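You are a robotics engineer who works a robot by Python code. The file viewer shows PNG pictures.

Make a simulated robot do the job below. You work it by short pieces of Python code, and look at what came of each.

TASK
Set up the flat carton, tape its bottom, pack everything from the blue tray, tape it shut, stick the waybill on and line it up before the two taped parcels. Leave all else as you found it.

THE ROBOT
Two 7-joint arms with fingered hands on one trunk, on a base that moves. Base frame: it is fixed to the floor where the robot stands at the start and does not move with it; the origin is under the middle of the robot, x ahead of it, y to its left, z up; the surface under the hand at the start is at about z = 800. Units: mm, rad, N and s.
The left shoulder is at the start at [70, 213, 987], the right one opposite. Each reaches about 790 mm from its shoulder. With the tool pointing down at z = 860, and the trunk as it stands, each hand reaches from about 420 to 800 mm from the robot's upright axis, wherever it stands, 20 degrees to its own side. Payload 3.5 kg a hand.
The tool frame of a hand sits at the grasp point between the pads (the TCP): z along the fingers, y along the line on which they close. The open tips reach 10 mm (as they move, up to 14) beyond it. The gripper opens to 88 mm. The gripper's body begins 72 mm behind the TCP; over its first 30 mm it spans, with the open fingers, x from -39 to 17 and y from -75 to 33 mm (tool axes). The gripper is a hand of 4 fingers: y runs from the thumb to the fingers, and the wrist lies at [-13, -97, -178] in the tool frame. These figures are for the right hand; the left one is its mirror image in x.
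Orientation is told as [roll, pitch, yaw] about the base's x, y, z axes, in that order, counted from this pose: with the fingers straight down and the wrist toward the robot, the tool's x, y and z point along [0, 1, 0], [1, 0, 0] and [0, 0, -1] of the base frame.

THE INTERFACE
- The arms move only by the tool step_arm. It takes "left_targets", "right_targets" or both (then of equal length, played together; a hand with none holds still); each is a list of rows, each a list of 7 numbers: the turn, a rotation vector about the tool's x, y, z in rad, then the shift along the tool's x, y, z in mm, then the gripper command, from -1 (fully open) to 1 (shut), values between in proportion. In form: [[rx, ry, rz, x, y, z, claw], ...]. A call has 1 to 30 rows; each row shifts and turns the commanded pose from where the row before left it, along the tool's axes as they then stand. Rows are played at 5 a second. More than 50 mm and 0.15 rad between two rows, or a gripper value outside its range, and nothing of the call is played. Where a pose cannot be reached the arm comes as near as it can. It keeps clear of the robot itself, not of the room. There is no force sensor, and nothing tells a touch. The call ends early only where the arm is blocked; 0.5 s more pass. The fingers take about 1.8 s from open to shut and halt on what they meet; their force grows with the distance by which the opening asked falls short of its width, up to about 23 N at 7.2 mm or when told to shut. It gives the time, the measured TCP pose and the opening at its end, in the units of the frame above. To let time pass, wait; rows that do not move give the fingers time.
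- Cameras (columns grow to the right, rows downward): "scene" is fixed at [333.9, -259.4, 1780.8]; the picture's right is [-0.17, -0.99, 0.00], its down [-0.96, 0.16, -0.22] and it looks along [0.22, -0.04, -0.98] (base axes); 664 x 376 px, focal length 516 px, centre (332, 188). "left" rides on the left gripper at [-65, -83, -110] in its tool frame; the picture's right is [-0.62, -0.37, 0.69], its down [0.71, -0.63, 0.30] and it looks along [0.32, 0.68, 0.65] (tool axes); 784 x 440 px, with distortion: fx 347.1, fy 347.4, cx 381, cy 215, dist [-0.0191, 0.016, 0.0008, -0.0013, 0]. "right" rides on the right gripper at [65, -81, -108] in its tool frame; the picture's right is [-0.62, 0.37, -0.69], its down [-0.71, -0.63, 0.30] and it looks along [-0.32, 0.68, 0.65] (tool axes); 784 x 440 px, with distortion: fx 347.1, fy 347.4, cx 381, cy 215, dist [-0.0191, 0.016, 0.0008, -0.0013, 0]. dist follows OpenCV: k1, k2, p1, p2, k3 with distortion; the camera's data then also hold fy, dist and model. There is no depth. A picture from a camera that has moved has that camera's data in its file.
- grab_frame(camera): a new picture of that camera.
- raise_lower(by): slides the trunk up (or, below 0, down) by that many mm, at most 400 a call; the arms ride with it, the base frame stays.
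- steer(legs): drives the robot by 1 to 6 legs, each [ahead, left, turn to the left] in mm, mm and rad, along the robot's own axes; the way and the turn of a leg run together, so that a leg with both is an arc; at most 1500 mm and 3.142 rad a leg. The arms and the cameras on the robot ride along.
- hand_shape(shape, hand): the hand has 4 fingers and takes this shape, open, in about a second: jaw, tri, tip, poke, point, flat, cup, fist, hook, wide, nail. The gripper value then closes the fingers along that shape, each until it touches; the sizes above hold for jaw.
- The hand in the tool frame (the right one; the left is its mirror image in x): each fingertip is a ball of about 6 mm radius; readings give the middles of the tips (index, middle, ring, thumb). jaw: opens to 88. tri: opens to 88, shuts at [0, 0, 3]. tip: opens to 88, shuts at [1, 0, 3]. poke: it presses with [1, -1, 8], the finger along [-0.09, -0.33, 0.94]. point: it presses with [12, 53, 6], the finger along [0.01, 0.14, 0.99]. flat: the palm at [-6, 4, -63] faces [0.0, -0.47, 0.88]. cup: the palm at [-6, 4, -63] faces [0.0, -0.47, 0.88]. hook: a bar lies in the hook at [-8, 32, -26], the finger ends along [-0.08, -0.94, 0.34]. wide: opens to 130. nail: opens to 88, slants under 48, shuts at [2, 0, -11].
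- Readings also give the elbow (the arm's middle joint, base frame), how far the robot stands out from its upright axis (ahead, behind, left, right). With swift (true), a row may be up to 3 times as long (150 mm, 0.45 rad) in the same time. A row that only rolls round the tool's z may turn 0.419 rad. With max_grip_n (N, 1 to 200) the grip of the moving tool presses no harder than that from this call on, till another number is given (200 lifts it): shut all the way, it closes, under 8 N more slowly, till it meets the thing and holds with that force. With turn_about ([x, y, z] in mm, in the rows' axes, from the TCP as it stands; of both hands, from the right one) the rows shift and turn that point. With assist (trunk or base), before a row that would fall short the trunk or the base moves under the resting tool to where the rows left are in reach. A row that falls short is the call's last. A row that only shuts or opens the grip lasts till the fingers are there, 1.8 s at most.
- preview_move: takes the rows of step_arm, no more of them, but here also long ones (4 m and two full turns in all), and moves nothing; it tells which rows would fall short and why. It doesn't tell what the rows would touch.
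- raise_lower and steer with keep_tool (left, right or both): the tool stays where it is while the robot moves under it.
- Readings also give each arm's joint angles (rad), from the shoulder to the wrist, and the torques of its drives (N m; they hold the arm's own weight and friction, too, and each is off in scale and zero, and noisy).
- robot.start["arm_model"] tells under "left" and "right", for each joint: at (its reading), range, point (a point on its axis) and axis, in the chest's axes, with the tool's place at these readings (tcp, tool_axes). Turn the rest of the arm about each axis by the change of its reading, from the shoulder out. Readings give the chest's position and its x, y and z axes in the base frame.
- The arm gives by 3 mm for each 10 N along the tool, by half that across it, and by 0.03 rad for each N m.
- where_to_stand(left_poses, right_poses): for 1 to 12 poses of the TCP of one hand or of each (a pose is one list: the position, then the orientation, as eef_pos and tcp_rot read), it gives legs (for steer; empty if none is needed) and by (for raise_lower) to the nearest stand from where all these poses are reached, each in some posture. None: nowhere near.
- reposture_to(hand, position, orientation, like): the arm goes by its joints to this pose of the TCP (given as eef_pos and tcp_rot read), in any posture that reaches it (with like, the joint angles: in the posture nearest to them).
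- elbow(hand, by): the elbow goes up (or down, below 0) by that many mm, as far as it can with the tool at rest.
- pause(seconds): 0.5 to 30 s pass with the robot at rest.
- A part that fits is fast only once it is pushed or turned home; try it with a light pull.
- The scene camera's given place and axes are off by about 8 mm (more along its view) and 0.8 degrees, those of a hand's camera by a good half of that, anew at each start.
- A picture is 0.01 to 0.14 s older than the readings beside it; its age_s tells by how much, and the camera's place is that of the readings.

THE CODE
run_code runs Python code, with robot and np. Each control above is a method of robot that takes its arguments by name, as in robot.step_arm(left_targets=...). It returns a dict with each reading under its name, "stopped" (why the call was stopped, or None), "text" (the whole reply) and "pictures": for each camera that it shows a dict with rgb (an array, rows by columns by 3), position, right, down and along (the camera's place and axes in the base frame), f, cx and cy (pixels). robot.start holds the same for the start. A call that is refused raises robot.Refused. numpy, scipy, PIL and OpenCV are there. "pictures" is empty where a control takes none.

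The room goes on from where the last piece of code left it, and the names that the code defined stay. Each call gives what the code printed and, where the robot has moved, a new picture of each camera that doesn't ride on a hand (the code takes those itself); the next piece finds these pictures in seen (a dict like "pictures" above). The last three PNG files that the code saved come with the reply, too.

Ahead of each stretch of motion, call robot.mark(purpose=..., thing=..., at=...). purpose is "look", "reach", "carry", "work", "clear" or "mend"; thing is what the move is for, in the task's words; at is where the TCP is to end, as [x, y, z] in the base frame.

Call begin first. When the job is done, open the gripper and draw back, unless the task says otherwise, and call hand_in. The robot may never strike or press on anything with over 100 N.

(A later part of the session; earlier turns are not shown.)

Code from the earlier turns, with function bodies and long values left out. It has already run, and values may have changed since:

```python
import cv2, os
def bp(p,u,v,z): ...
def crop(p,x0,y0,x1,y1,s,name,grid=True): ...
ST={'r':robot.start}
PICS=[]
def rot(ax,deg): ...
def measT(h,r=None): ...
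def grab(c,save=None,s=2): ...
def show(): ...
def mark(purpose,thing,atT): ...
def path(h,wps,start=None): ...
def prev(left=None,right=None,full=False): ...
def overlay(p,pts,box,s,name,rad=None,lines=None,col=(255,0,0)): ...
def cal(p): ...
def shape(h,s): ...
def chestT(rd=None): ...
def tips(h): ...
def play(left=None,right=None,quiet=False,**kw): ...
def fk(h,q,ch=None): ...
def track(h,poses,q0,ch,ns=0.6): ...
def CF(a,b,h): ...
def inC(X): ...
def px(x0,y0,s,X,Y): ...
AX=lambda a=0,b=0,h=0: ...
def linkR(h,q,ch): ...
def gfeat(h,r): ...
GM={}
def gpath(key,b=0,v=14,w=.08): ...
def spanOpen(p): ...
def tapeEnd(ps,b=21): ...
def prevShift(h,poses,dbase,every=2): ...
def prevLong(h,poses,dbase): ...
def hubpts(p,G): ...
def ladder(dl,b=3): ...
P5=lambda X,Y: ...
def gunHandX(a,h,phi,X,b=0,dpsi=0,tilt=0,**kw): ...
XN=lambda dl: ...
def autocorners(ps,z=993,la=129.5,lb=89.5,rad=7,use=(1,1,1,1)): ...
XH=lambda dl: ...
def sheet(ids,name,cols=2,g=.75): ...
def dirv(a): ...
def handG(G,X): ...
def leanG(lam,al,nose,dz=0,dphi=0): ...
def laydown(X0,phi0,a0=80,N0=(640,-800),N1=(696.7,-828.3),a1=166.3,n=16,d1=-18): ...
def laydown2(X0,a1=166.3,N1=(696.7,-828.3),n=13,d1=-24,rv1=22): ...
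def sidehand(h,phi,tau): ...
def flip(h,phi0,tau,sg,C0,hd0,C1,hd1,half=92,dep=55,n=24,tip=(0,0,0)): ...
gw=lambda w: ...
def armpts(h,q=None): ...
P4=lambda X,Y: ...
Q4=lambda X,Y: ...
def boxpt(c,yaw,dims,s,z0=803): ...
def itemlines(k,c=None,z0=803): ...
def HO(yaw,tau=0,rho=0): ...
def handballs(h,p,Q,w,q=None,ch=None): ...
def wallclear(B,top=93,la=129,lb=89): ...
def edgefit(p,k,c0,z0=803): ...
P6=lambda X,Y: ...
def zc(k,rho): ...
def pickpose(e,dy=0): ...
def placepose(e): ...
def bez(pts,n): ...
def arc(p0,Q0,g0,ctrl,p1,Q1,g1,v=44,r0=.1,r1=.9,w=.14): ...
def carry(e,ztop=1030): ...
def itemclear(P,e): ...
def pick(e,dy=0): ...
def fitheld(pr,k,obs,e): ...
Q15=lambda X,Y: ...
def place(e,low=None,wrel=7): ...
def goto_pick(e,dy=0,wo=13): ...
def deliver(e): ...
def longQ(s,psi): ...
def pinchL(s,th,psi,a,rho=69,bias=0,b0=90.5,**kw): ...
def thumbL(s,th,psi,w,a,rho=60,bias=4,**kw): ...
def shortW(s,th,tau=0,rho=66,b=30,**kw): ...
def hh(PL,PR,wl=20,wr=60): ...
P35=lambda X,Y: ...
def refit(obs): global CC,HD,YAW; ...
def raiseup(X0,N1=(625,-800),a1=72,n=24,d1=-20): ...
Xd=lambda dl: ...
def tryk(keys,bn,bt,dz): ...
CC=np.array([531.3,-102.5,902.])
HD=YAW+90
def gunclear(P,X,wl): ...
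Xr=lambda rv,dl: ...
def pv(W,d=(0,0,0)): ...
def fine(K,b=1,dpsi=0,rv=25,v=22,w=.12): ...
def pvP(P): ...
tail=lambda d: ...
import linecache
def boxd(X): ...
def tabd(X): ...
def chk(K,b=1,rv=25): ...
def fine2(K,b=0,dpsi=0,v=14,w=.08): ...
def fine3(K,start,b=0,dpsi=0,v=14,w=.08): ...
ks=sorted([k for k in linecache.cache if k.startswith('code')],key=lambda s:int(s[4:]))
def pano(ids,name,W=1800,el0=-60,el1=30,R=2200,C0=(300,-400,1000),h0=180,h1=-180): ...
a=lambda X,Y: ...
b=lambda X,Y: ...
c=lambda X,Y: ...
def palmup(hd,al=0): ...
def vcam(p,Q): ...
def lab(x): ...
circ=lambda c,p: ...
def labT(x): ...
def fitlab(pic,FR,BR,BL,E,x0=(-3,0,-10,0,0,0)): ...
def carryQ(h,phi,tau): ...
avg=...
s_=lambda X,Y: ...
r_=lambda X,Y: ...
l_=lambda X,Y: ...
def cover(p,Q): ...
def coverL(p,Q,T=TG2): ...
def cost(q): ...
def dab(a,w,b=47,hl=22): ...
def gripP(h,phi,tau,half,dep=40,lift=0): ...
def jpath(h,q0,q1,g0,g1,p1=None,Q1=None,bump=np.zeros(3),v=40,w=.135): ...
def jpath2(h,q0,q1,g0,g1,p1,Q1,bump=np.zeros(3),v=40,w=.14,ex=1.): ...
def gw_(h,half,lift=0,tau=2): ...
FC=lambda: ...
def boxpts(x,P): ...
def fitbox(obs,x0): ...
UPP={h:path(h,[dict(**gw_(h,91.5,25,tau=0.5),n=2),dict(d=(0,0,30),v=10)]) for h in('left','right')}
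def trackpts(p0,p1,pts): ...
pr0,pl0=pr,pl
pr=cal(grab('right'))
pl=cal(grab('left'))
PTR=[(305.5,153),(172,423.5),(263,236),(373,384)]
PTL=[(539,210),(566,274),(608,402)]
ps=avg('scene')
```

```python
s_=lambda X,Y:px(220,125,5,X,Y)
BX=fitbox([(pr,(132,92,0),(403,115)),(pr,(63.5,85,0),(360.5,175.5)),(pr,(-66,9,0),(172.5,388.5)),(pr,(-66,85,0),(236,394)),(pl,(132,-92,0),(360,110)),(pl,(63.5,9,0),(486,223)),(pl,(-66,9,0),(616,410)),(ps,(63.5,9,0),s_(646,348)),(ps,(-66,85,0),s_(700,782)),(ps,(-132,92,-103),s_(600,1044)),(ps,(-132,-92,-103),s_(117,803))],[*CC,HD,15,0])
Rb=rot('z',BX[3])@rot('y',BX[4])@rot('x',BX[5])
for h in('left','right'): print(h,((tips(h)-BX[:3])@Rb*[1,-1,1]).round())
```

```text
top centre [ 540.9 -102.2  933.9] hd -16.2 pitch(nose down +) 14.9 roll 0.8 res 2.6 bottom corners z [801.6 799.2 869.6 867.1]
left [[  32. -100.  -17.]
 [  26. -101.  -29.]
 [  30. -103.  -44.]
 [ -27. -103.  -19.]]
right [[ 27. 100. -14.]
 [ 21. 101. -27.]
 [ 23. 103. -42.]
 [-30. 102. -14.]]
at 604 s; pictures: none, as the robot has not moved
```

```python
rd=PICS[-1]['rd']; print([k for k in rd if 'shape' in k or 'hand' in k])
sk=[k for k in rd if 'shape' in k]
seen_={}
for p in PICS:
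    r=p['rd']
    for h in('left','right'):
        k=[x for x in sk if x.startswith(h)]
        if k and k[0] in r and r[k[0]]!='jaw': seen_.setdefault((h,r[k[0]]),[]).append((p['id'],p['cam']))
for k,v in seen_.items(): print(k,v[:14],PICS[v[0][0]]['rd'][k[0]+'_fingertips'],PICS[v[-1][0]]['rd'][k[0]+'_fingertips'])
```

```text
['left_shape', 'right_shape']
('left', 'flat') [(9, 'left'), (10, 'right'), (11, 'scene'), (12, 'scene'), (13, 'left'), (14, 'right'), (15, 'scene'), (16, 'left'), (17, 'right'), (18, 'left'), (19, 'right'), (20, 'left'), (21, 'right'), (22, 'scene')] [[-8.7, 78.9, -17.7], [9.0, 88.7, -15.5], [27.5, 82.0, -19.7], [-33.2, 46.9, -38.0]] [[-9.1, 82.3, -21.5], [8.7, 87.2, -12.7], [27.7, 79.7, -18.2], [-34.1, 48.2, -39.5]]
('right', 'flat') [(9, 'left'), (10, 'right'), (11, 'scene'), (12, 'scene'), (13, 'left'), (14, 'right'), (15, 'scene'), (16, 'left'), (17, 'right'), (18, 'left'), (19, 'right'), (20, 'left'), (21, 'right'), (22, 'scene')] [[9.9, 77.1, -15.6], [-8.3, 86.7, -14.3], [-27.4, 76.9, -16.0], [41.4, 42.9, -37.4]] [[9.8, 81.1, -19.2], [-8.1, 89.5, -17.1], [-26.4, 81.5, -20.0], [34.1, 47.0, -39.5]]
('right', 'wide') [(87, 'scene'), (88, 'right'), (89, 'left'), (90, 'scene'), (91, 'right'), (92, 'left'), (93, 'scene'), (94, 'right'), (95, 'left'), (96, 'scene'), (97, 'right'), (98, 'scene'), (99, 'right'), (297, 'scene')] [[4.2, 70.7, -12.2], [-8.7, 71.6, -10.5], [-23.3, 71.5, -13.7], [-0.1, -70.6, -12.8]] [[4.5, 69.8, -13.1], [-9.5, 72.3, -11.7], [-22.9, 71.5, -14.1], [-0.1, -71.2, -12.6]]
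at 604 s; pictures: none, as the robot has not moved
```

```python
sheet([9,10,13,14,16,17],'a.png'); sheet([88,89,92,95,11,15],'b.png')
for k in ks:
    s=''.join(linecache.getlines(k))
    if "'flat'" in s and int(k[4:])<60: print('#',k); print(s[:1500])
```

```text
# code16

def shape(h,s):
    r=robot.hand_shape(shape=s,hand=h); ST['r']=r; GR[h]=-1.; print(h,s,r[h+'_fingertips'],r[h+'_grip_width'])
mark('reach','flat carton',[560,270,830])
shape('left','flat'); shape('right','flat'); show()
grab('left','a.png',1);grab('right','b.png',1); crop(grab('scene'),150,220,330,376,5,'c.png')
at 604 s; pictures: a.png, b.png
```

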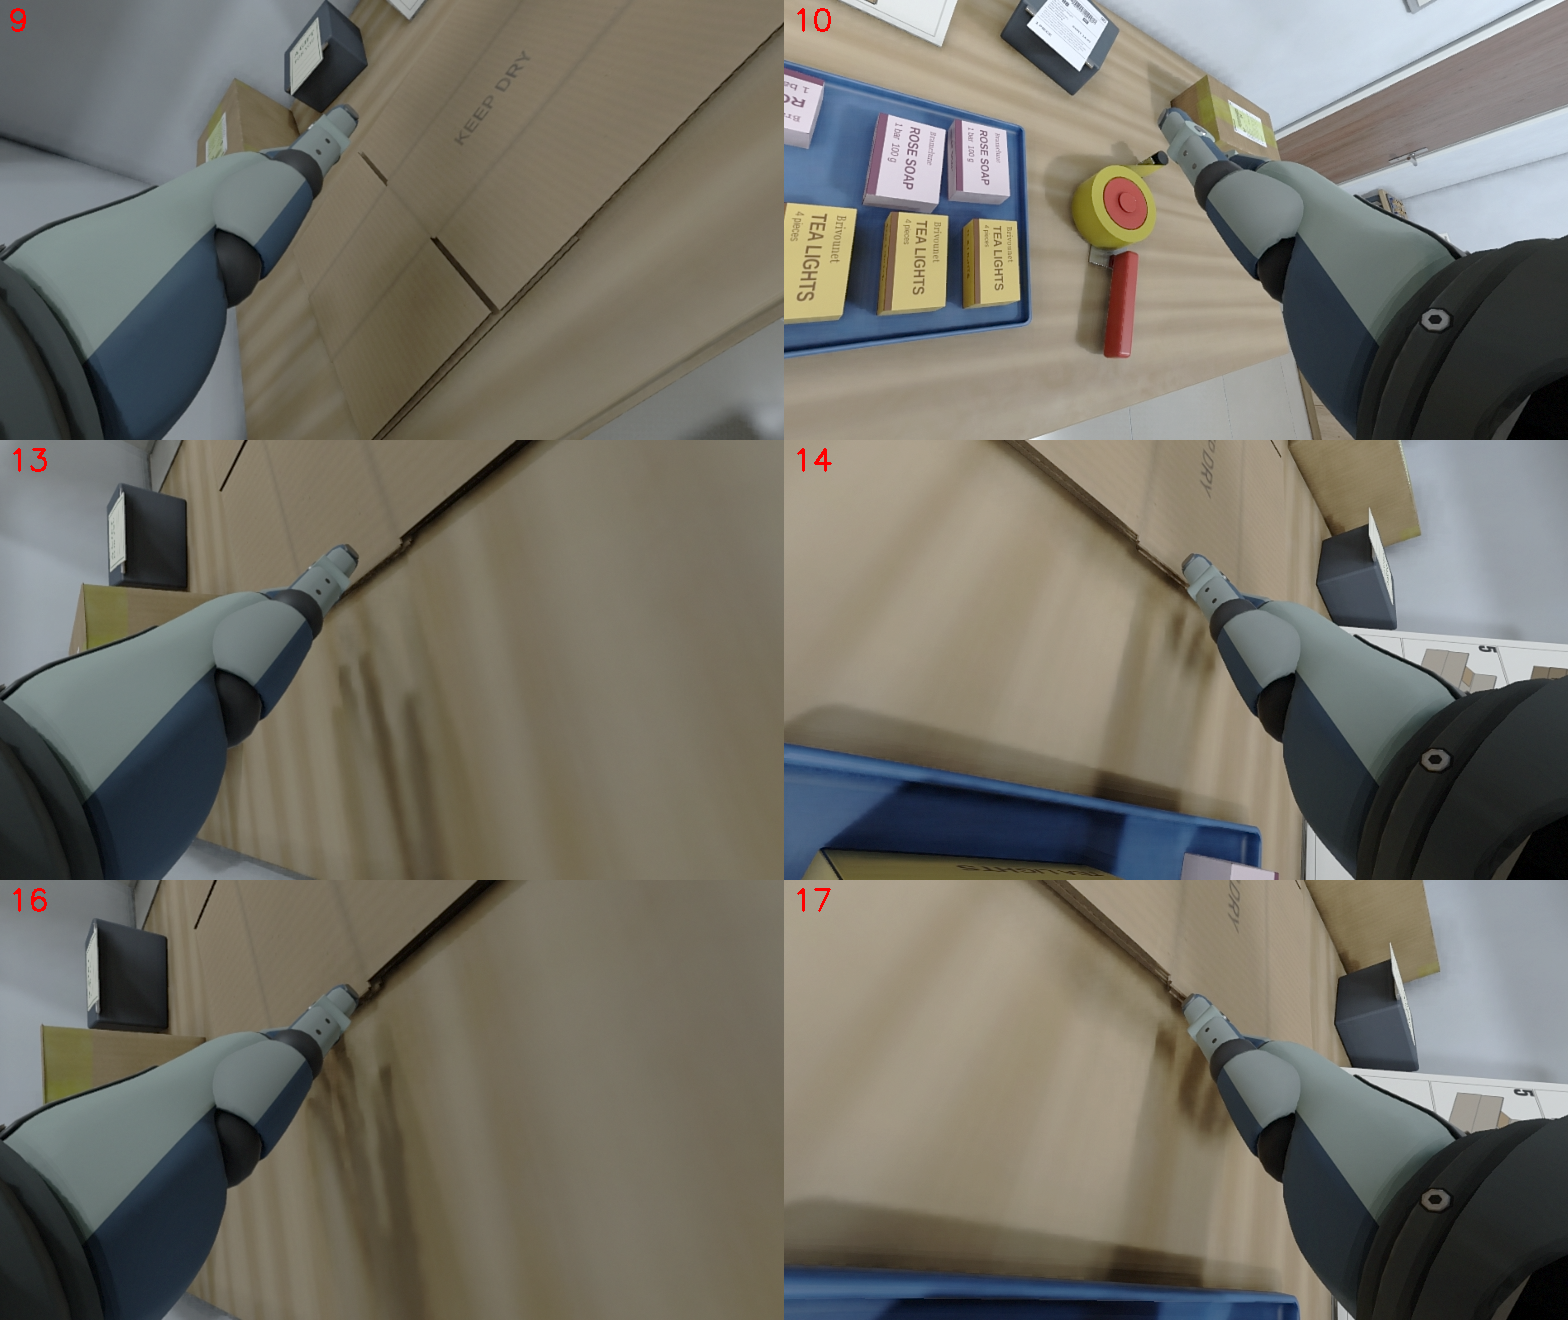

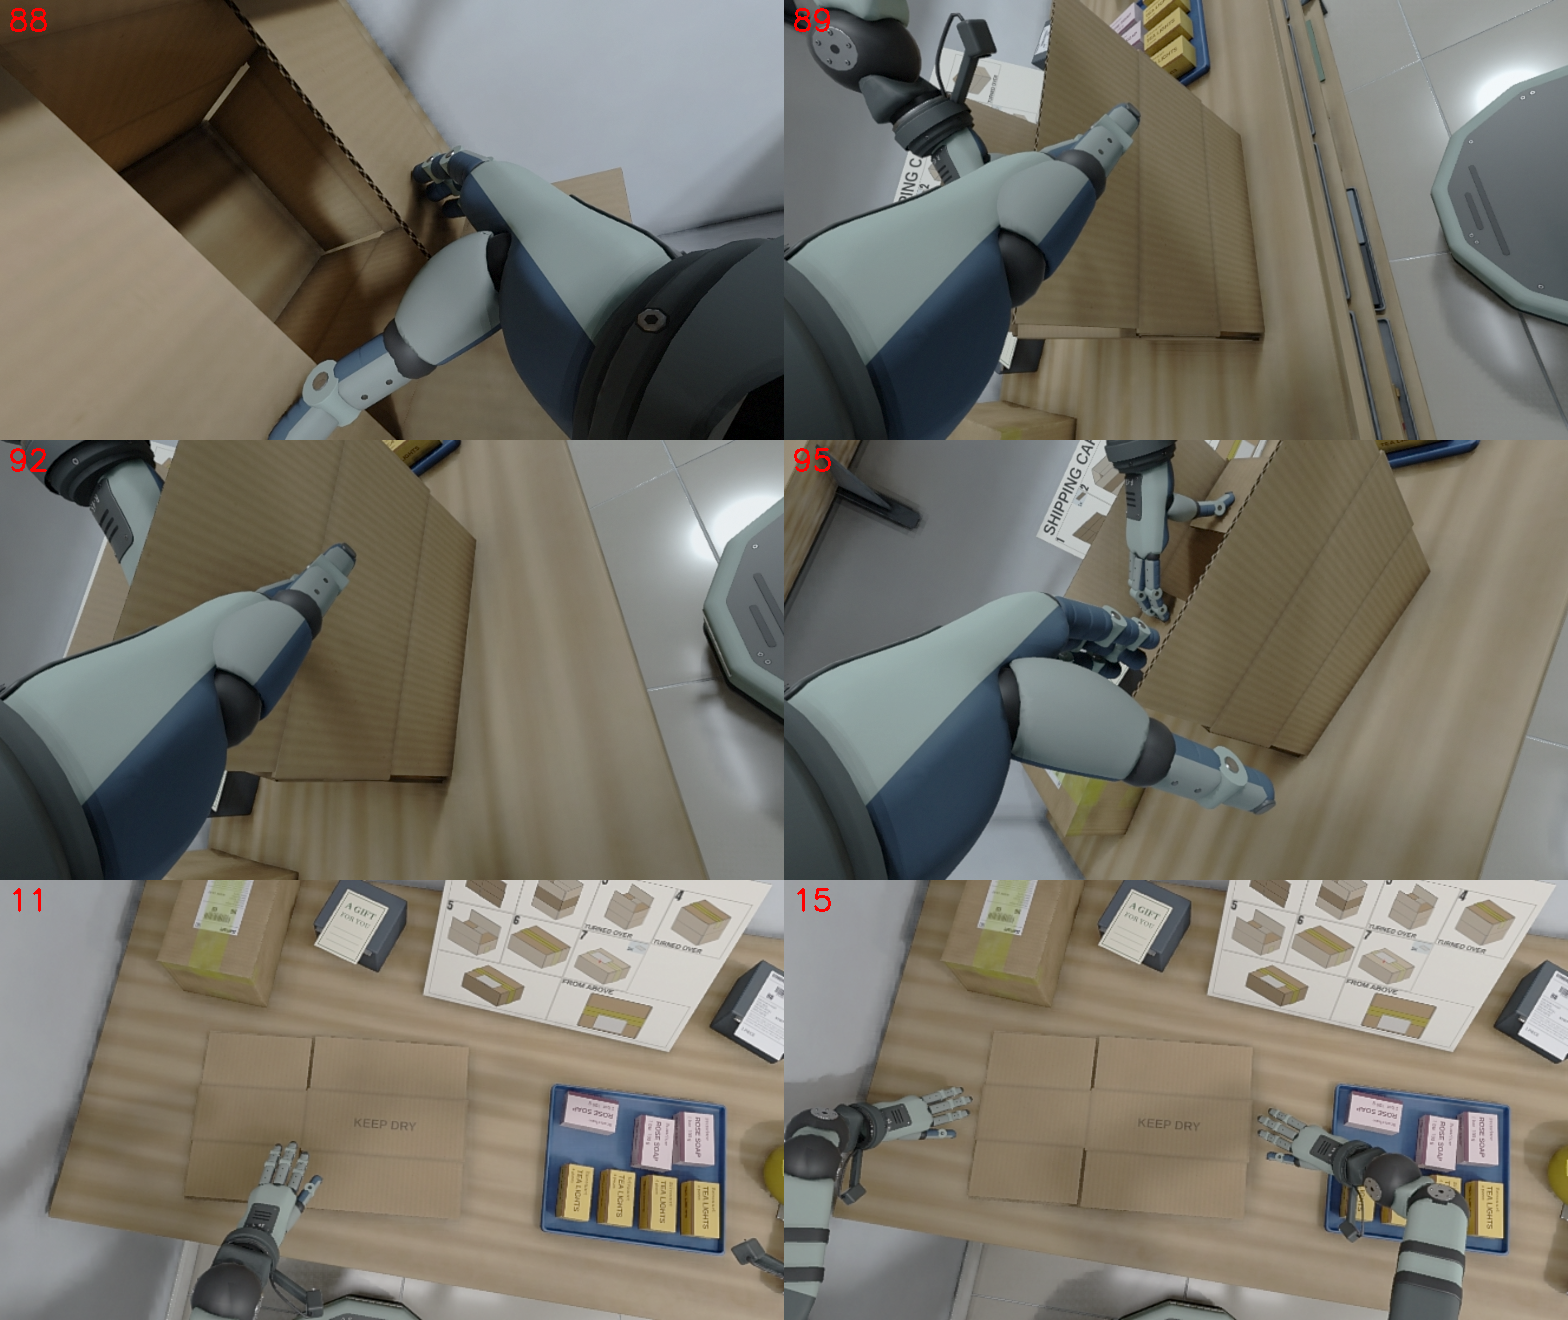

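```python
DN={h:path(h,[dict(d=AX(-8,0,-31),v=7),dict(d=AX(0,(1 if h=='right' else -1)*7,-2),n=2),dict(d=AX(0,(1 if h=='right' else -1)*12,0),n=2)]) for h in('left','right')}
for h in DN: DN[h]+=path(h,[dict(p=CF(-10,(1 if h=='right' else -1)*130,-25),R=rot('z',HD)@sidehand(h,110,-14),w=.1)],start=DN[h][-1])
r=prev(DN['left'],DN['right'])
if 'every row is in reach' in r['text']:
    mark('mend','set the carton down to grip it anew',DN['right'][-1][0]); play(DN['left'],DN['right']); print(FC())
    ps=avg('scene'); crop(ps,220,115,440,345,5,'s.png')
```

```text
every row is in reach
left fingertips at the last pose, as now bent (base frame): [[566.0, -175.0, 872.0], [558.0, -171.0, 862.0], [559.0, -168.0, 846.0], [512.0, -153.0, 884.0]]
right fingertips at the last pose, as now bent (base frame): [[407.0, -389.0, 871.0], [400.0, -384.0, 859.0], [396.0, -384.0, 845.0], [371.0, -347.0, 884.0]]
left [560.6  24.  879.3] rpy [-85.3  19.5  -3. ] w 49.8 jaw elb [ 240.2  358.3 1007.5]  err [-1.1 -0.3  0.8] [-0.3  0.2  0.1]
right [ 482.  -221.6  877.6] rpy [ 85.1  19.3 -32.6] w 50.5 jaw elb [ 217.  -550.6 1037.4]  err [ 0.2  1.6 -0.9] [ 0.1 -0.1  0.1]
t 607.8 base [5.301, -84.506, 0.009] chest z 1093.7 stopped None
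[array([0. , 0.2, 0.4]), array([-3.4, -4.3,  2.9])]
at 608 s; pictures: scene, s.png
```

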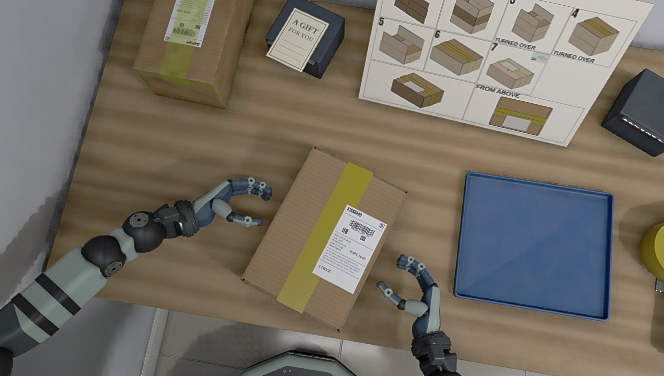

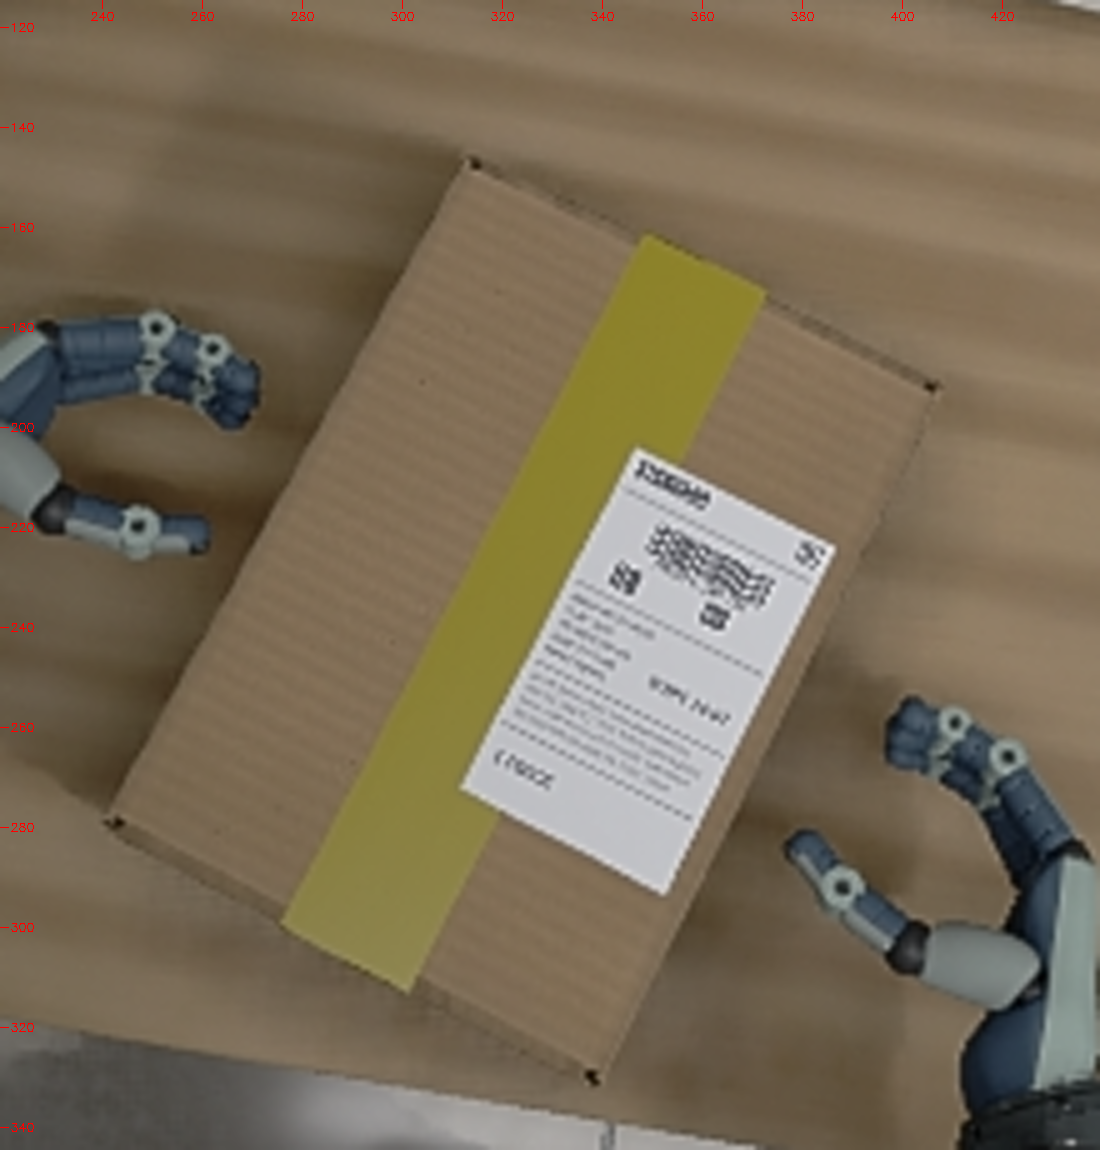

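```python
s_=lambda X,Y:px(220,115,5,X,Y)
Lc=np.array([bp(ps,*s_(*q),904.5) for q in [(636,446),(837,546),(667,896),(460,787)]]); Hc=np.array([bp(ps,*s_(*q),902) for q in [(474,163),(932,386),(591,1077),(116,823)]])
d=(Hc[0]-Hc[3])+(Hc[1]-Hc[2]); HD=float(np.degrees(np.arctan2(d[1],d[0]))); YAW=HD-90; CC=np.array([*Hc.mean(0)[:2],903.5]); print(CC,HD,inC(Lc),inC(Hc))
mark('mend','flat hands for the carton',measT('right')[0]); shape('right','flat'); shape('left','flat')
def palm(h,gam_=20,toe=0,half=92,a=0,hh_=-47,C=None,hd=None):
    """flat hand on the long wall; reference point: finger pads' plane, 20 mm up the fingers"""
    hd=HD if hd is None else hd; C=CC if C is None else np.array(C,float); s=1 if h=='right' else -1
    Q=rot('z',hd)@sidehand(h,90+gam_,-28+toe); ref=np.array([-6*s,0,0])+20*np.array([0,.883,.469])-47.5*np.array([0,-.469,.883])
    return C+rot('z',hd)@np.array([a,-s*half,hh_])-Q@ref,Q,-1.
ch=chestT(); ql=np.array(ST['r']['left_joint angles']); qr=np.array(ST['r']['right_joint angles'])
for dn in (0,-50):
  for g_ in (20,35):
    for h,q in (('left',ql),('right',qr)):
        P=path(h,[dict(p=palm(h,g_,0,115)[0],R=palm(h,g_)[1]),dict(p=palm(h,g_,0,85)[0]),dict(d=(0,0,100))]); o=track(h,P,q,(ch[0]+[dn,0,0],ch[1])); A=fk(h,o[0][-4],(ch[0]+[dn,0,0],ch[1]))[2]; print(dn,g_,h,np.round(o[1:3],2),o[3],o[0][-4].round(1),'j6',A[5].round(),'j5',A[4].round(),'elb',A[3].round())
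ps=avg('scene'); crop(ps,190,115,470,376,4,'s.png')
```

```text
[526.2 -97.9 903.5] -18.04235843639823 [[ 63.6   7.8   1. ]
 [ 63.7  84.3   1. ]
 [-67.   85.    1. ]
 [-66.6   7.8   1. ]] [[ 129.3  -89.3   -1.5]
 [ 129.6   89.3   -1.5]
 [-129.8   88.9   -1.5]
 [-129.1  -88.9   -1.5]]
right flat [[8.7, 76.9, -17.3], [-9.0, 84.8, -10.4], [-26.5, 77.2, -14.5], [38.8, 44.2, -38.5]] 80.7
left flat [[-9.6, 77.2, -17.5], [9.3, 83.9, -11.8], [26.4, 80.0, -17.0], [-38.4, 43.5, -37.9]] 80.6
0 20 left [0.  0.4] (6, 4) [ 1.   0.9  1.7  2.  -0.   0.3 -0.3] j6 [401. 100. 915.] j5 [369. 163. 927.] elb [249. 344. 980.]
0 20 right [0.2 0.1] (6, 5) [ 0.3  0.4  2.   2.2 -1.2  0.9 -1.5] j6 [ 309. -184.  915.] j5 [ 248. -187.  876.] elb [ 183. -397.  834.]
0 35 left [0.  0.5] (6, 4) [1.2 0.9 1.7 2.  0.4 0.4 0.1] j6 [422.  93. 960.] j5 [400. 154. 992.] elb [ 275.  338. 1016.]
0 35 right [0.3 0. ] (4, 3) [0.8 0.7 2.  2.3 0.7 1.3 0.5] j6 [ 329. -190.  959.] j5 [ 337. -258.  983.] elb [ 269. -467.  940.]
-50 20 left [0.  0.6] (6, 4) [ 1.   0.8  1.7  1.8  0.   0.2 -0.2] j6 [401. 100. 915.] j5 [363. 159. 931.] elb [222. 324. 982.]
-50 20 right [0.1 0.3] (6, 4) [ 1.2  0.6  1.1  2.  -1.1  1.2 -0.6] j6 [ 309. -184.  915.] j5 [ 276. -238.  881.] elb [ 270. -435.  987.]
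-50 35 left [0.  0.7] (6, 4) [1.2 0.8 1.7 1.8 0.4 0.2 0.1] j6 [422.  93. 960.] j5 [393. 150. 994.] elb [ 246.  317. 1018.]
-50 35 right [0.2 0.3] (5, 5) [1.4 0.7 1.4 2.1 0.7 1.1 1. ] j6 [ 329. -190.  959.] j5 [ 333. -240. 1012.] elb [ 280. -453. 1053.]
at 610 s; pictures: scene, s.png
```

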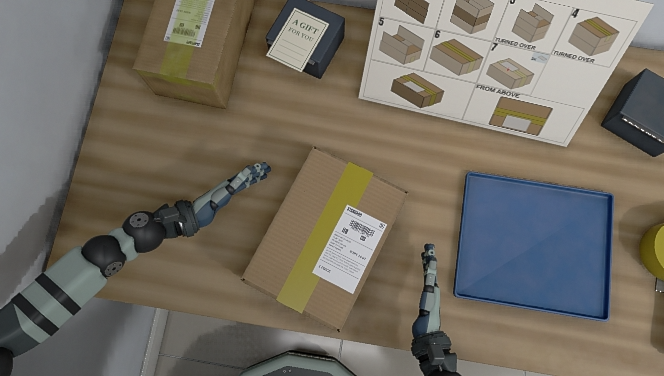

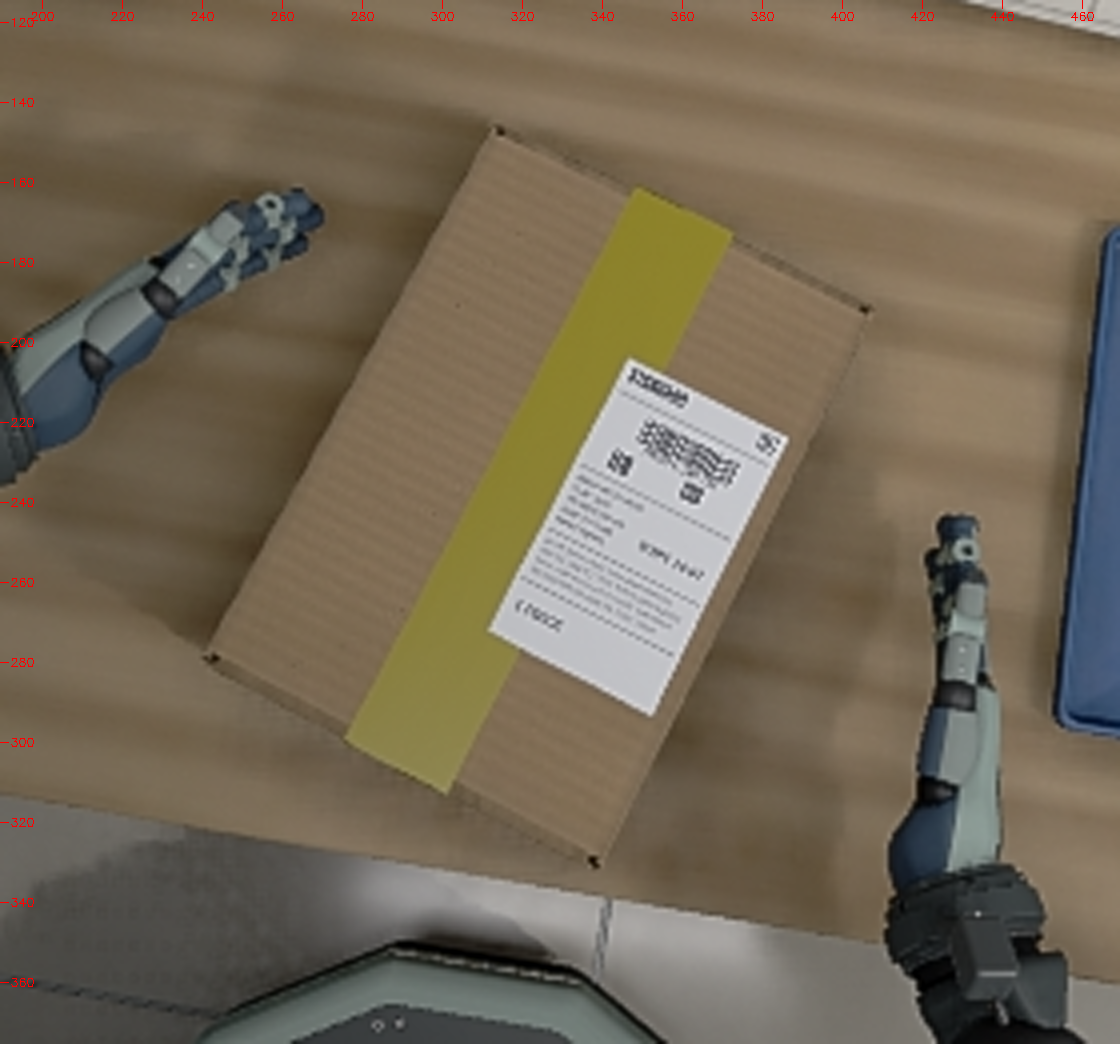

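```python
fv=np.array([0,.883,.469]); mv=np.array([0,-.469,.883])
def prof(h,x0,name,box):
    p,Q=measT(h); s=1 if h=='right' else -1
    W=lambda x,f,m:p+Q@(np.array([x*s,0,0])+f*fv+m*mv)
    L_=[[W(x0,-150,m),W(x0,90,m)] for m in(-47.5,-67.5,-87.5)]+[[W(x0,f,-47.5),W(x0,f,-87.5)] for f in(-150,-100,-50,0,50)]
    overlay(ps,None,box,8,name,lines=L_)
prof('right',0,'a.png',(395,230,460,376)); prof('left',0,'b.png',(165,150,290,245))
for h in('left','right'): T_=np.array(ST['r'][h+'_fingertips']); print(h,np.c_[T_[:,0],T_@fv,T_@mv].round(1))
```

```text
left [[ -9.6  60.  -51.7]
 [  9.3  68.5 -49.8]
 [ 26.4  62.7 -52.5]
 [-38.4  20.6 -53.9]]
right [[  9.9  62.4 -57.1]
 [ -9.1  71.5 -56.4]
 [-27.9  63.  -56.4]
 [ 34.3  24.2 -57.1]]
at 610 s; pictures: a.png, b.png
```

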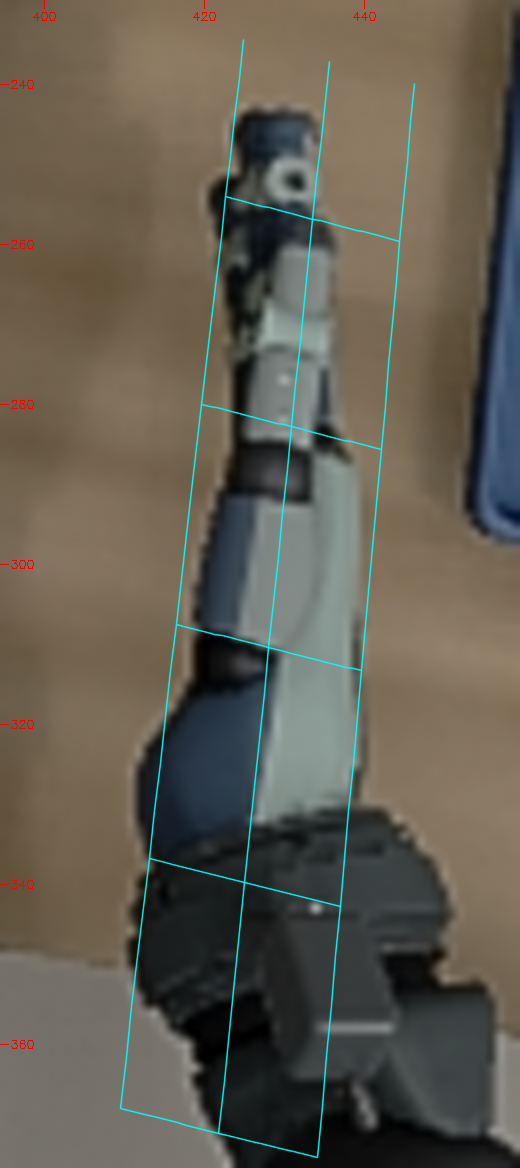

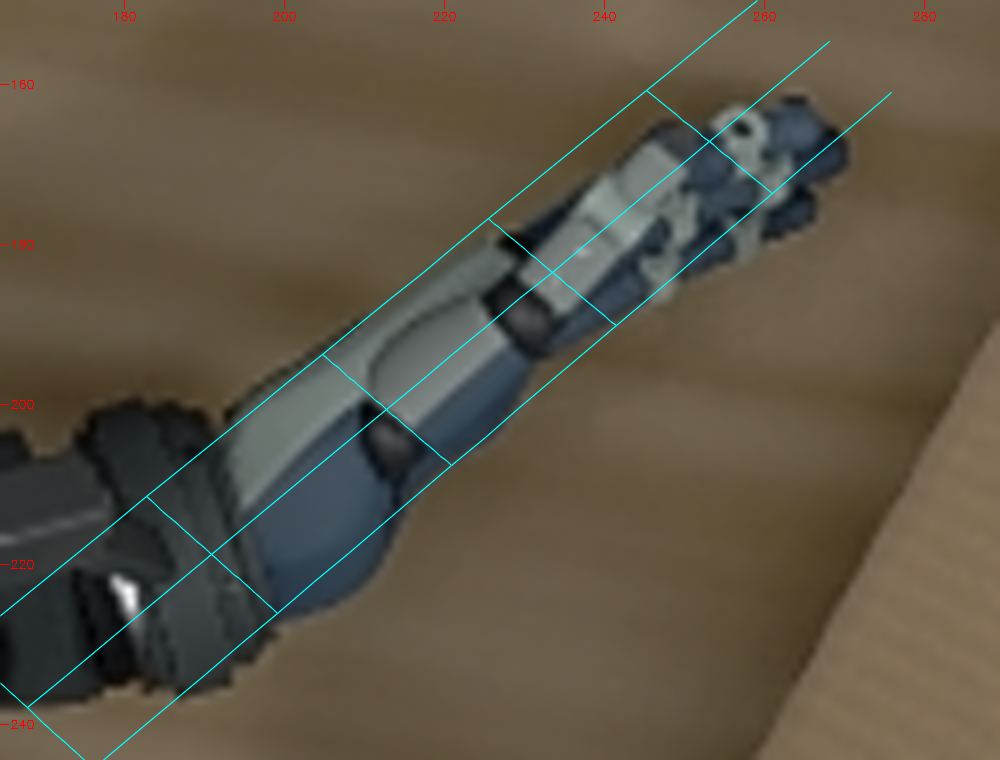

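```python
ql=np.array(ST['r']['left_joint angles']); qr=np.array(ST['r']['right_joint angles'])
for dn,dt,dh,dz in [(0,0,0,0),(-40,0,0,0),(-60,0,0,0),(-40,0,-10,0),(0,0,-12,0),(-40,0,-15,0)]:
    for h,q in (('left',ql),('right',qr)):
        c2=(ch[0]+[dn,dt,dz],rot('z',dh)@ch[1]); P=path(h,[dict(p=palm(h,12,3,115,25,-50)[0],R=palm(h,12,3)[1]),dict(p=palm(h,12,3,85,25,-50)[0]),dict(d=(0,0,100))]); o=track(h,P,q,c2); A=fk(h,o[0][-4],c2)[2]; print(dn,dt,dh,h,np.round(o[1:3],2),o[3],o[0][-4].round(1),'j6',A[5].round(),'j5',A[4].round(),'elb',A[3].round())
PP={h:path(h,[dict(p=palm(h,12,3,112,25,-50)[0],R=palm(h,12,3)[1],v=20,w=.08),dict(p=palm(h,12,3,85,25,-50)[0]),dict(d=(0,0,100))]) for h in('left','right')}; r=prev(PP['left'],PP['right'])
```

```text
0 0 0 left [0.  0.5] (5, 4) [ 0.9  0.8  1.7  1.8 -0.2  0.2 -0.4] j6 [425. 102. 886.] j5 [384. 161. 893.] elb [254. 329. 961.]
0 0 0 right [0.2 0.2] (5, 4) [ 0.6  0.6  1.6  2.1 -1.2  0.8 -1.2] j6 [ 327. -200.  886.] j5 [ 271. -226.  848.] elb [ 231. -443.  884.]
-40 0 0 left [0.  0.7] (5, 4) [ 1.   0.8  1.7  1.7 -0.1  0.1 -0.3] j6 [425. 102. 886.] j5 [380. 157. 897.] elb [233. 312. 963.]
-40 0 0 right [0.1 0.3] (1, 5) [ 1.   0.6  1.3  1.9 -1.1  0.9 -0.8] j6 [ 327. -200.  886.] j5 [ 283. -246.  851.] elb [ 253. -445.  948.]
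-60 0 0 left [0.  0.8] (5, 4) [ 1.   0.7  1.7  1.6 -0.1  0.  -0.3] j6 [425. 102. 886.] j5 [378. 155. 898.] elb [222. 301. 964.]
-60 0 0 right [0.  0.4] (1, 5) [ 1.2  0.6  1.1  1.9 -1.   1.  -0.5] j6 [ 327. -200.  886.] j5 [ 289. -255.  858.] elb [ 255. -439.  981.]
-40 0 -10 left [0.  0.5] (5, 4) [ 0.9  1.   1.7  1.8 -0.2  0.1 -0.3] j6 [425. 102. 886.] j5 [382. 159. 895.] elb [254. 321. 980.]
-40 0 -10 right [0.  0.5] (5, 4) [ 1.2  0.4  1.1  1.8 -0.9  1.  -0.4] j6 [ 327. -200.  886.] j5 [ 290. -258.  863.] elb [ 241. -441.  981.]
0 0 -12 left [0.  0.3] (5, 4) [ 0.8  1.1  1.7  2.  -0.3  0.2 -0.4] j6 [425. 102. 886.] j5 [385. 162. 892.] elb [283. 336. 988.]
0 0 -12 right [0.  0.4] (1, 5) [ 1.   0.4  1.2  1.9 -1.1  0.9 -0.8] j6 [ 327. -200.  886.] j5 [ 283. -245.  851.] elb [ 246. -447.  939.]
-40 0 -15 left [0.  0.5] (5, 4) [ 0.8  1.1  1.7  1.9 -0.3  0.1 -0.3] j6 [425. 102. 886.] j5 [383. 160. 895.] elb [266. 323. 994.]
-40 0 -15 right [0.  0.6] (5, 4) [ 1.2  0.3  1.1  1.7 -0.8  0.9 -0.3] j6 [ 327. -200.  886.] j5 [ 290. -260.  869.] elb [ 225. -440.  984.]
every row is in reach
left fingertips at the last pose, as now bent (base frame): [[573.0, -235.0, 959.0], [574.0, -240.0, 940.0], [568.0, -232.0, 924.0], [550.0, -213.0, 997.0]]
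right fingertips at the last pose, as now bent (base frame): [[467.0, -379.0, 959.0], [471.0, -380.0, 939.0], [462.0, -373.0, 922.0], [439.0, -361.0, 991.0]]
at 610 s; pictures: scene
```

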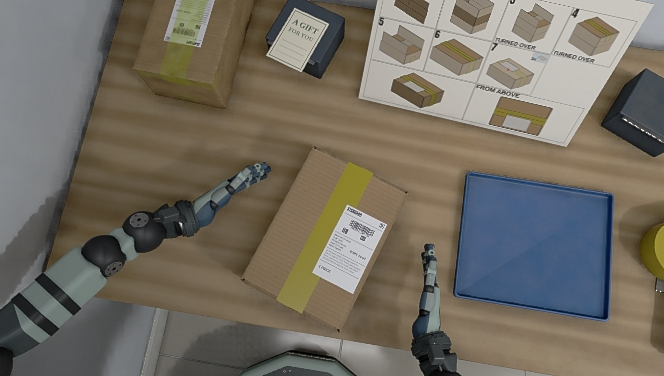

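```python
GA,TOE,AR,HR=12,3,25,-49
PP={h:path(h,[dict(p=palm(h,GA,TOE,118,AR-5,HR+5)[0],R=palm(h,GA,TOE)[1],v=20,w=.07),dict(p=palm(h,GA,TOE,101,AR,HR)[0],v=9)]) for h in('left','right')}; r=prev(PP['left'],PP['right'])
if 'every row is in reach' in r['text']:
    mark('reach','carton',PP['right'][-1][0]); play(PP['left'],PP['right']); print(inC(tips('left')),inC(tips('right')),FC())
    ps=avg('scene'); crop(ps,200,125,440,376,4,'s.png'); pr=cal(grab('right','r.png')); pl=cal(grab('left','l.png'))
```

```text
every row is in reach
left fingertips at the last pose, as now bent (base frame): [[583.0, -222.0, 860.0], [584.0, -227.0, 841.0], [578.0, -219.0, 825.0], [560.0, -200.0, 897.0]]
right fingertips at the last pose, as now bent (base frame): [[457.0, -392.0, 860.0], [462.0, -393.0, 840.0], [452.0, -387.0, 823.0], [429.0, -374.0, 892.0]]
left [547.4 -47.9 865.1] rpy [-85.   10.9   7.7] w 0.0 flat elb [249.  332.8 968.2]  err [ 0.1 -0.6  0.1] [-0.1  0.   0.3]
right [ 514.7 -147.7  863.6] rpy [ 85.   10.9 -43.4] w 0.2 flat elb [ 262.3 -454.1  920.8]  err [ 1.3  3.4 -1.4] [ 0.1 -0.   0.1]
t 611.5 base [5.301, -84.506, 0.009] chest z 1093.7 stopped None
[[  69.7 -107.3  -42.3]
 [  75.4 -106.6  -63. ]
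 [  63.3 -107.6  -79.3]
 [  37.7 -110.8   -9.6]] [[ 70.5 104.7 -43.9]
 [ 75.3 103.5 -64.4]
 [ 63.8 103.1 -79.8]
 [ 38.3 106.8 -12.1]] [array([-2.2,  1.5,  0.5]), array([ 1.4, -0.1,  0.5])]
at 611 s; pictures: scene, s.png, r.png, l.png
```

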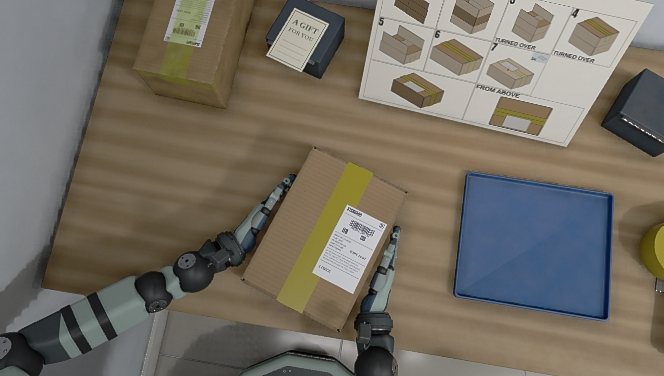

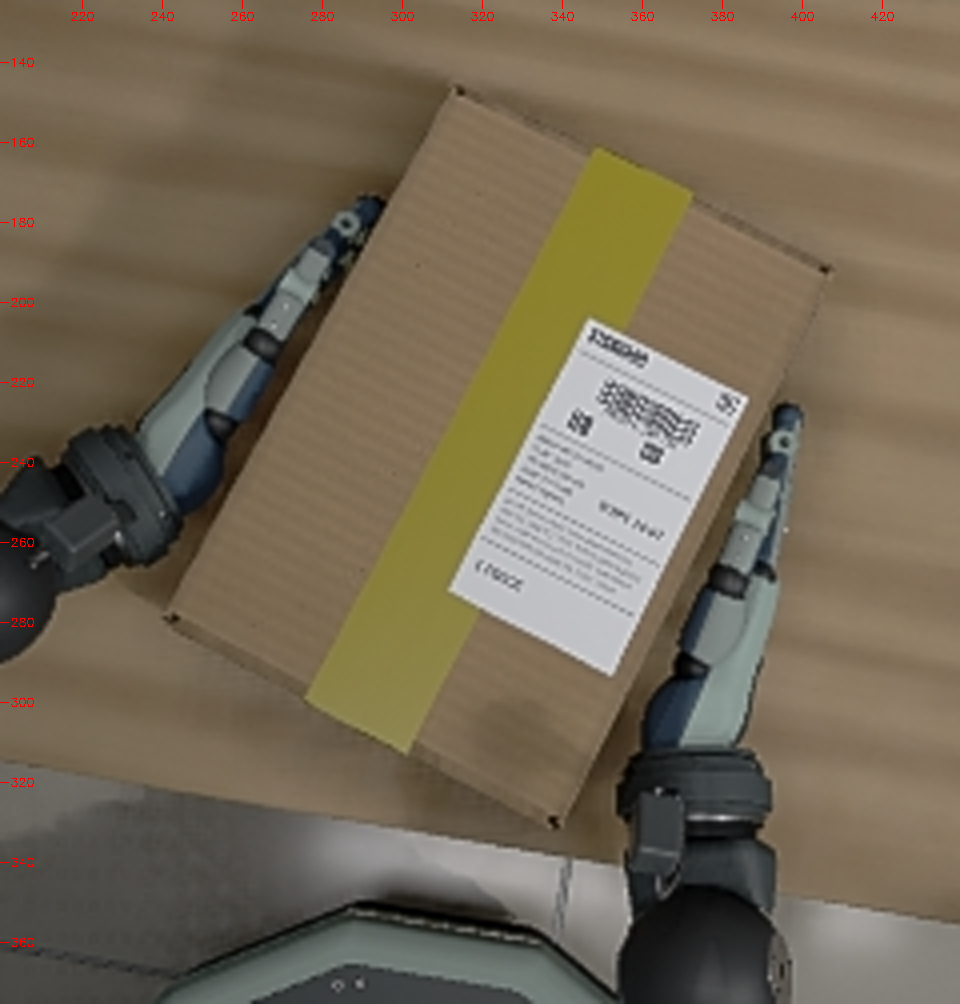

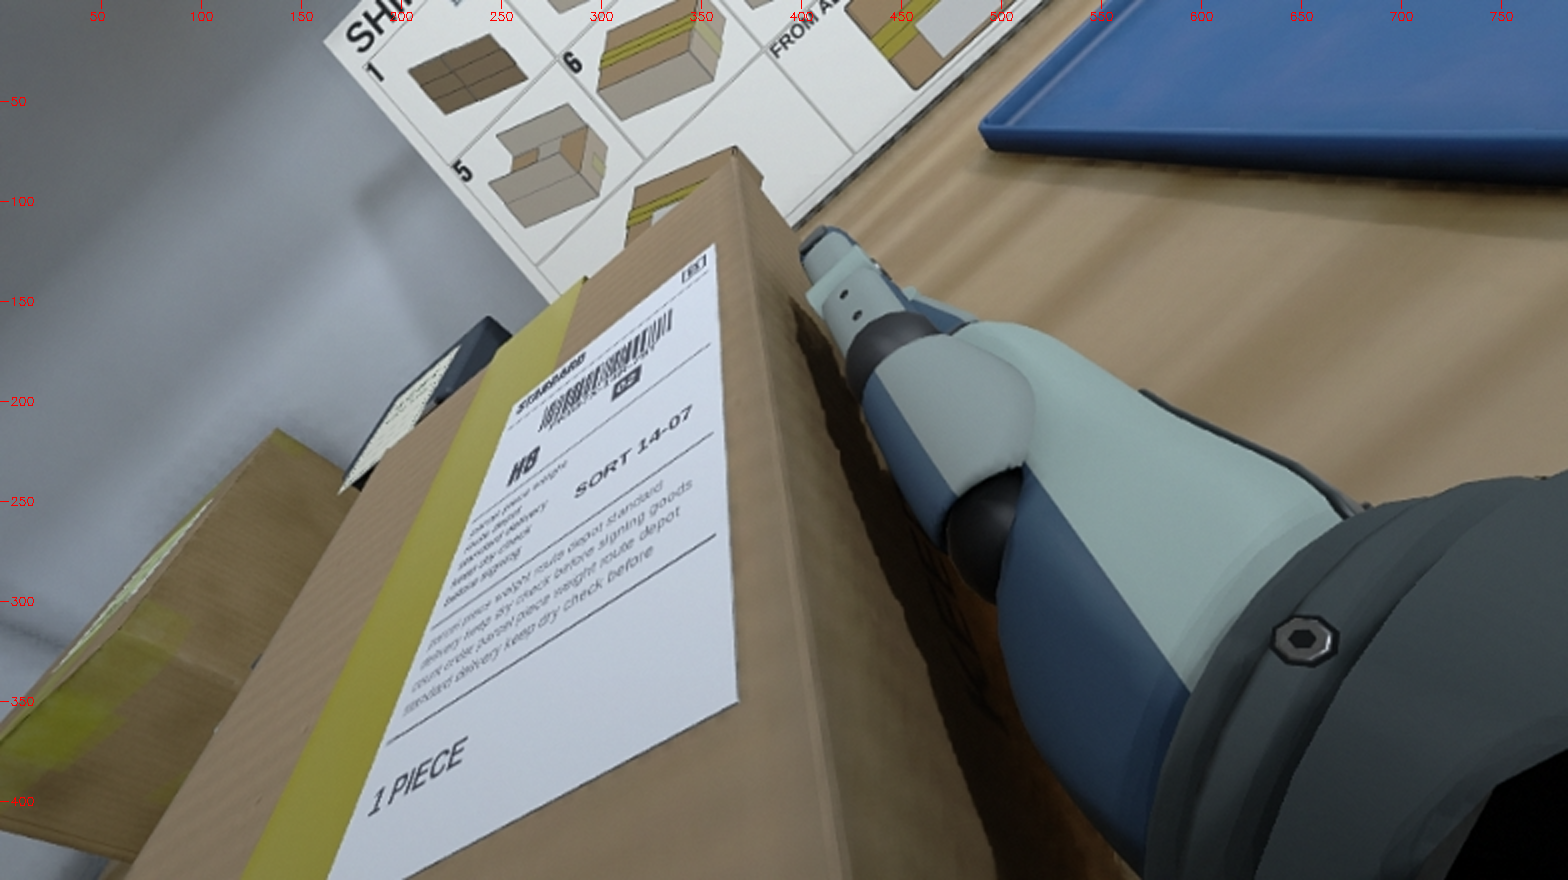

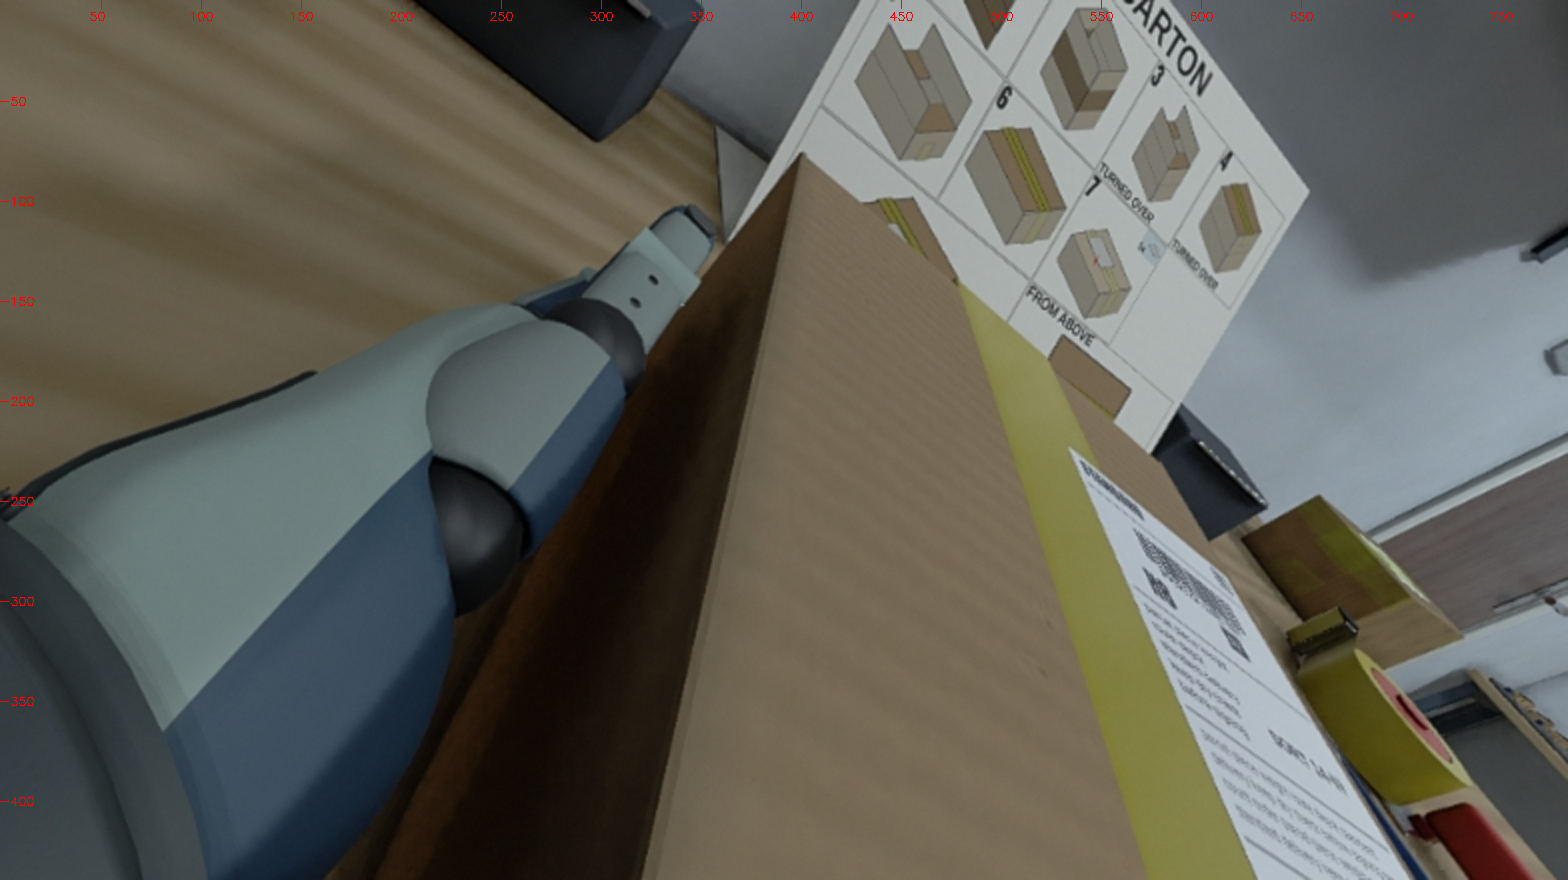

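```python
PP={h:path(h,[dict(p=palm(h,GA,TOE,91,AR,HR)[0],n=2),dict(p=palm(h,GA,TOE,80,AR,HR)[0],n=3),dict(n=1)]) for h in('left','right')}
play(PP['left'],PP['right']); print(inC(tips('left')),inC(tips('right')),FC())
def wrench(h,r=None):
    r=r or ST['r']; x=GM[h]; d=(np.array(r[h+'_joint torques'])-x[28:35])/(1+x[21:28])-gfeat(h,r)@x[:21]
    p,Q,P_,A=fk(h,r[h+'_joint angles'],chestT(r)); J=np.c_[np.cross(A,p-P_)/1000,A]; w=1/np.array([.6,.6,.4,.4,.25,.25,.2])
    return np.linalg.lstsq(J*w[:,None],d*w,rcond=None)[0]
for h in('left','right'): T_=np.array(ST['r'][h+'_fingertips']); print(h,np.c_[T_[:,0],T_@fv,T_@mv].round(1),wrench(h).round(2))
ps=avg('scene'); crop(ps,200,125,440,376,4,'s.png'); pr=cal(grab('right','r.png')); pl=cal(grab('left','l.png'))
```

```text
left [545.1 -57.2 864.1] rpy [-84.7  10.5   8.6] w 80.9 flat elb [250.9 331.5 964.2]  err [ 4.4 10.  -0.9] [ 0.2 -0.3  1.1]
right [ 519.8 -137.   863.6] rpy [ 84.8  11.  -44.2] w 0.2 flat elb [ 252.2 -441.1  897.9]  err [-0.1 -5.8 -1.4] [ 0.   0.1 -0.6]
t 613.2 base [5.395, -84.473, 0.009] chest z 1094.2 stopped None
[[  69.6  -99.9  -43.2]
 [  75.4 -100.   -63.9]
 [  64.2  -99.8  -79.4]
 [  37.2 -100.9  -11.2]] [[ 71.4  94.7 -43.2]
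 [ 76.8  94.7 -64.1]
 [ 64.   95.6 -80. ]
 [ 39.1  95.4 -12.1]] [array([ -1.5, -15. ,  -0.9]), array([ 2.8, 21.8,  1.4])]
left [[ -9.3  61.9 -57.4]
 [  9.7  71.8 -57.8]
 [ 27.2  63.9 -57.4]
 [-34.   23.6 -57.2]] [ -6.2 -13.7  -0.7   0.2  -0.1  -0. ]
right [[ 10.7  62.4 -58. ]
 [ -8.6  72.  -58.5]
 [-26.8  62.8 -59.1]
 [ 34.3  24.2 -57.1]] [ 8.2 19.7  1.3 -0.2 -0.3 -0.2]
at 613 s; pictures: scene, s.png, r.png, l.png
```

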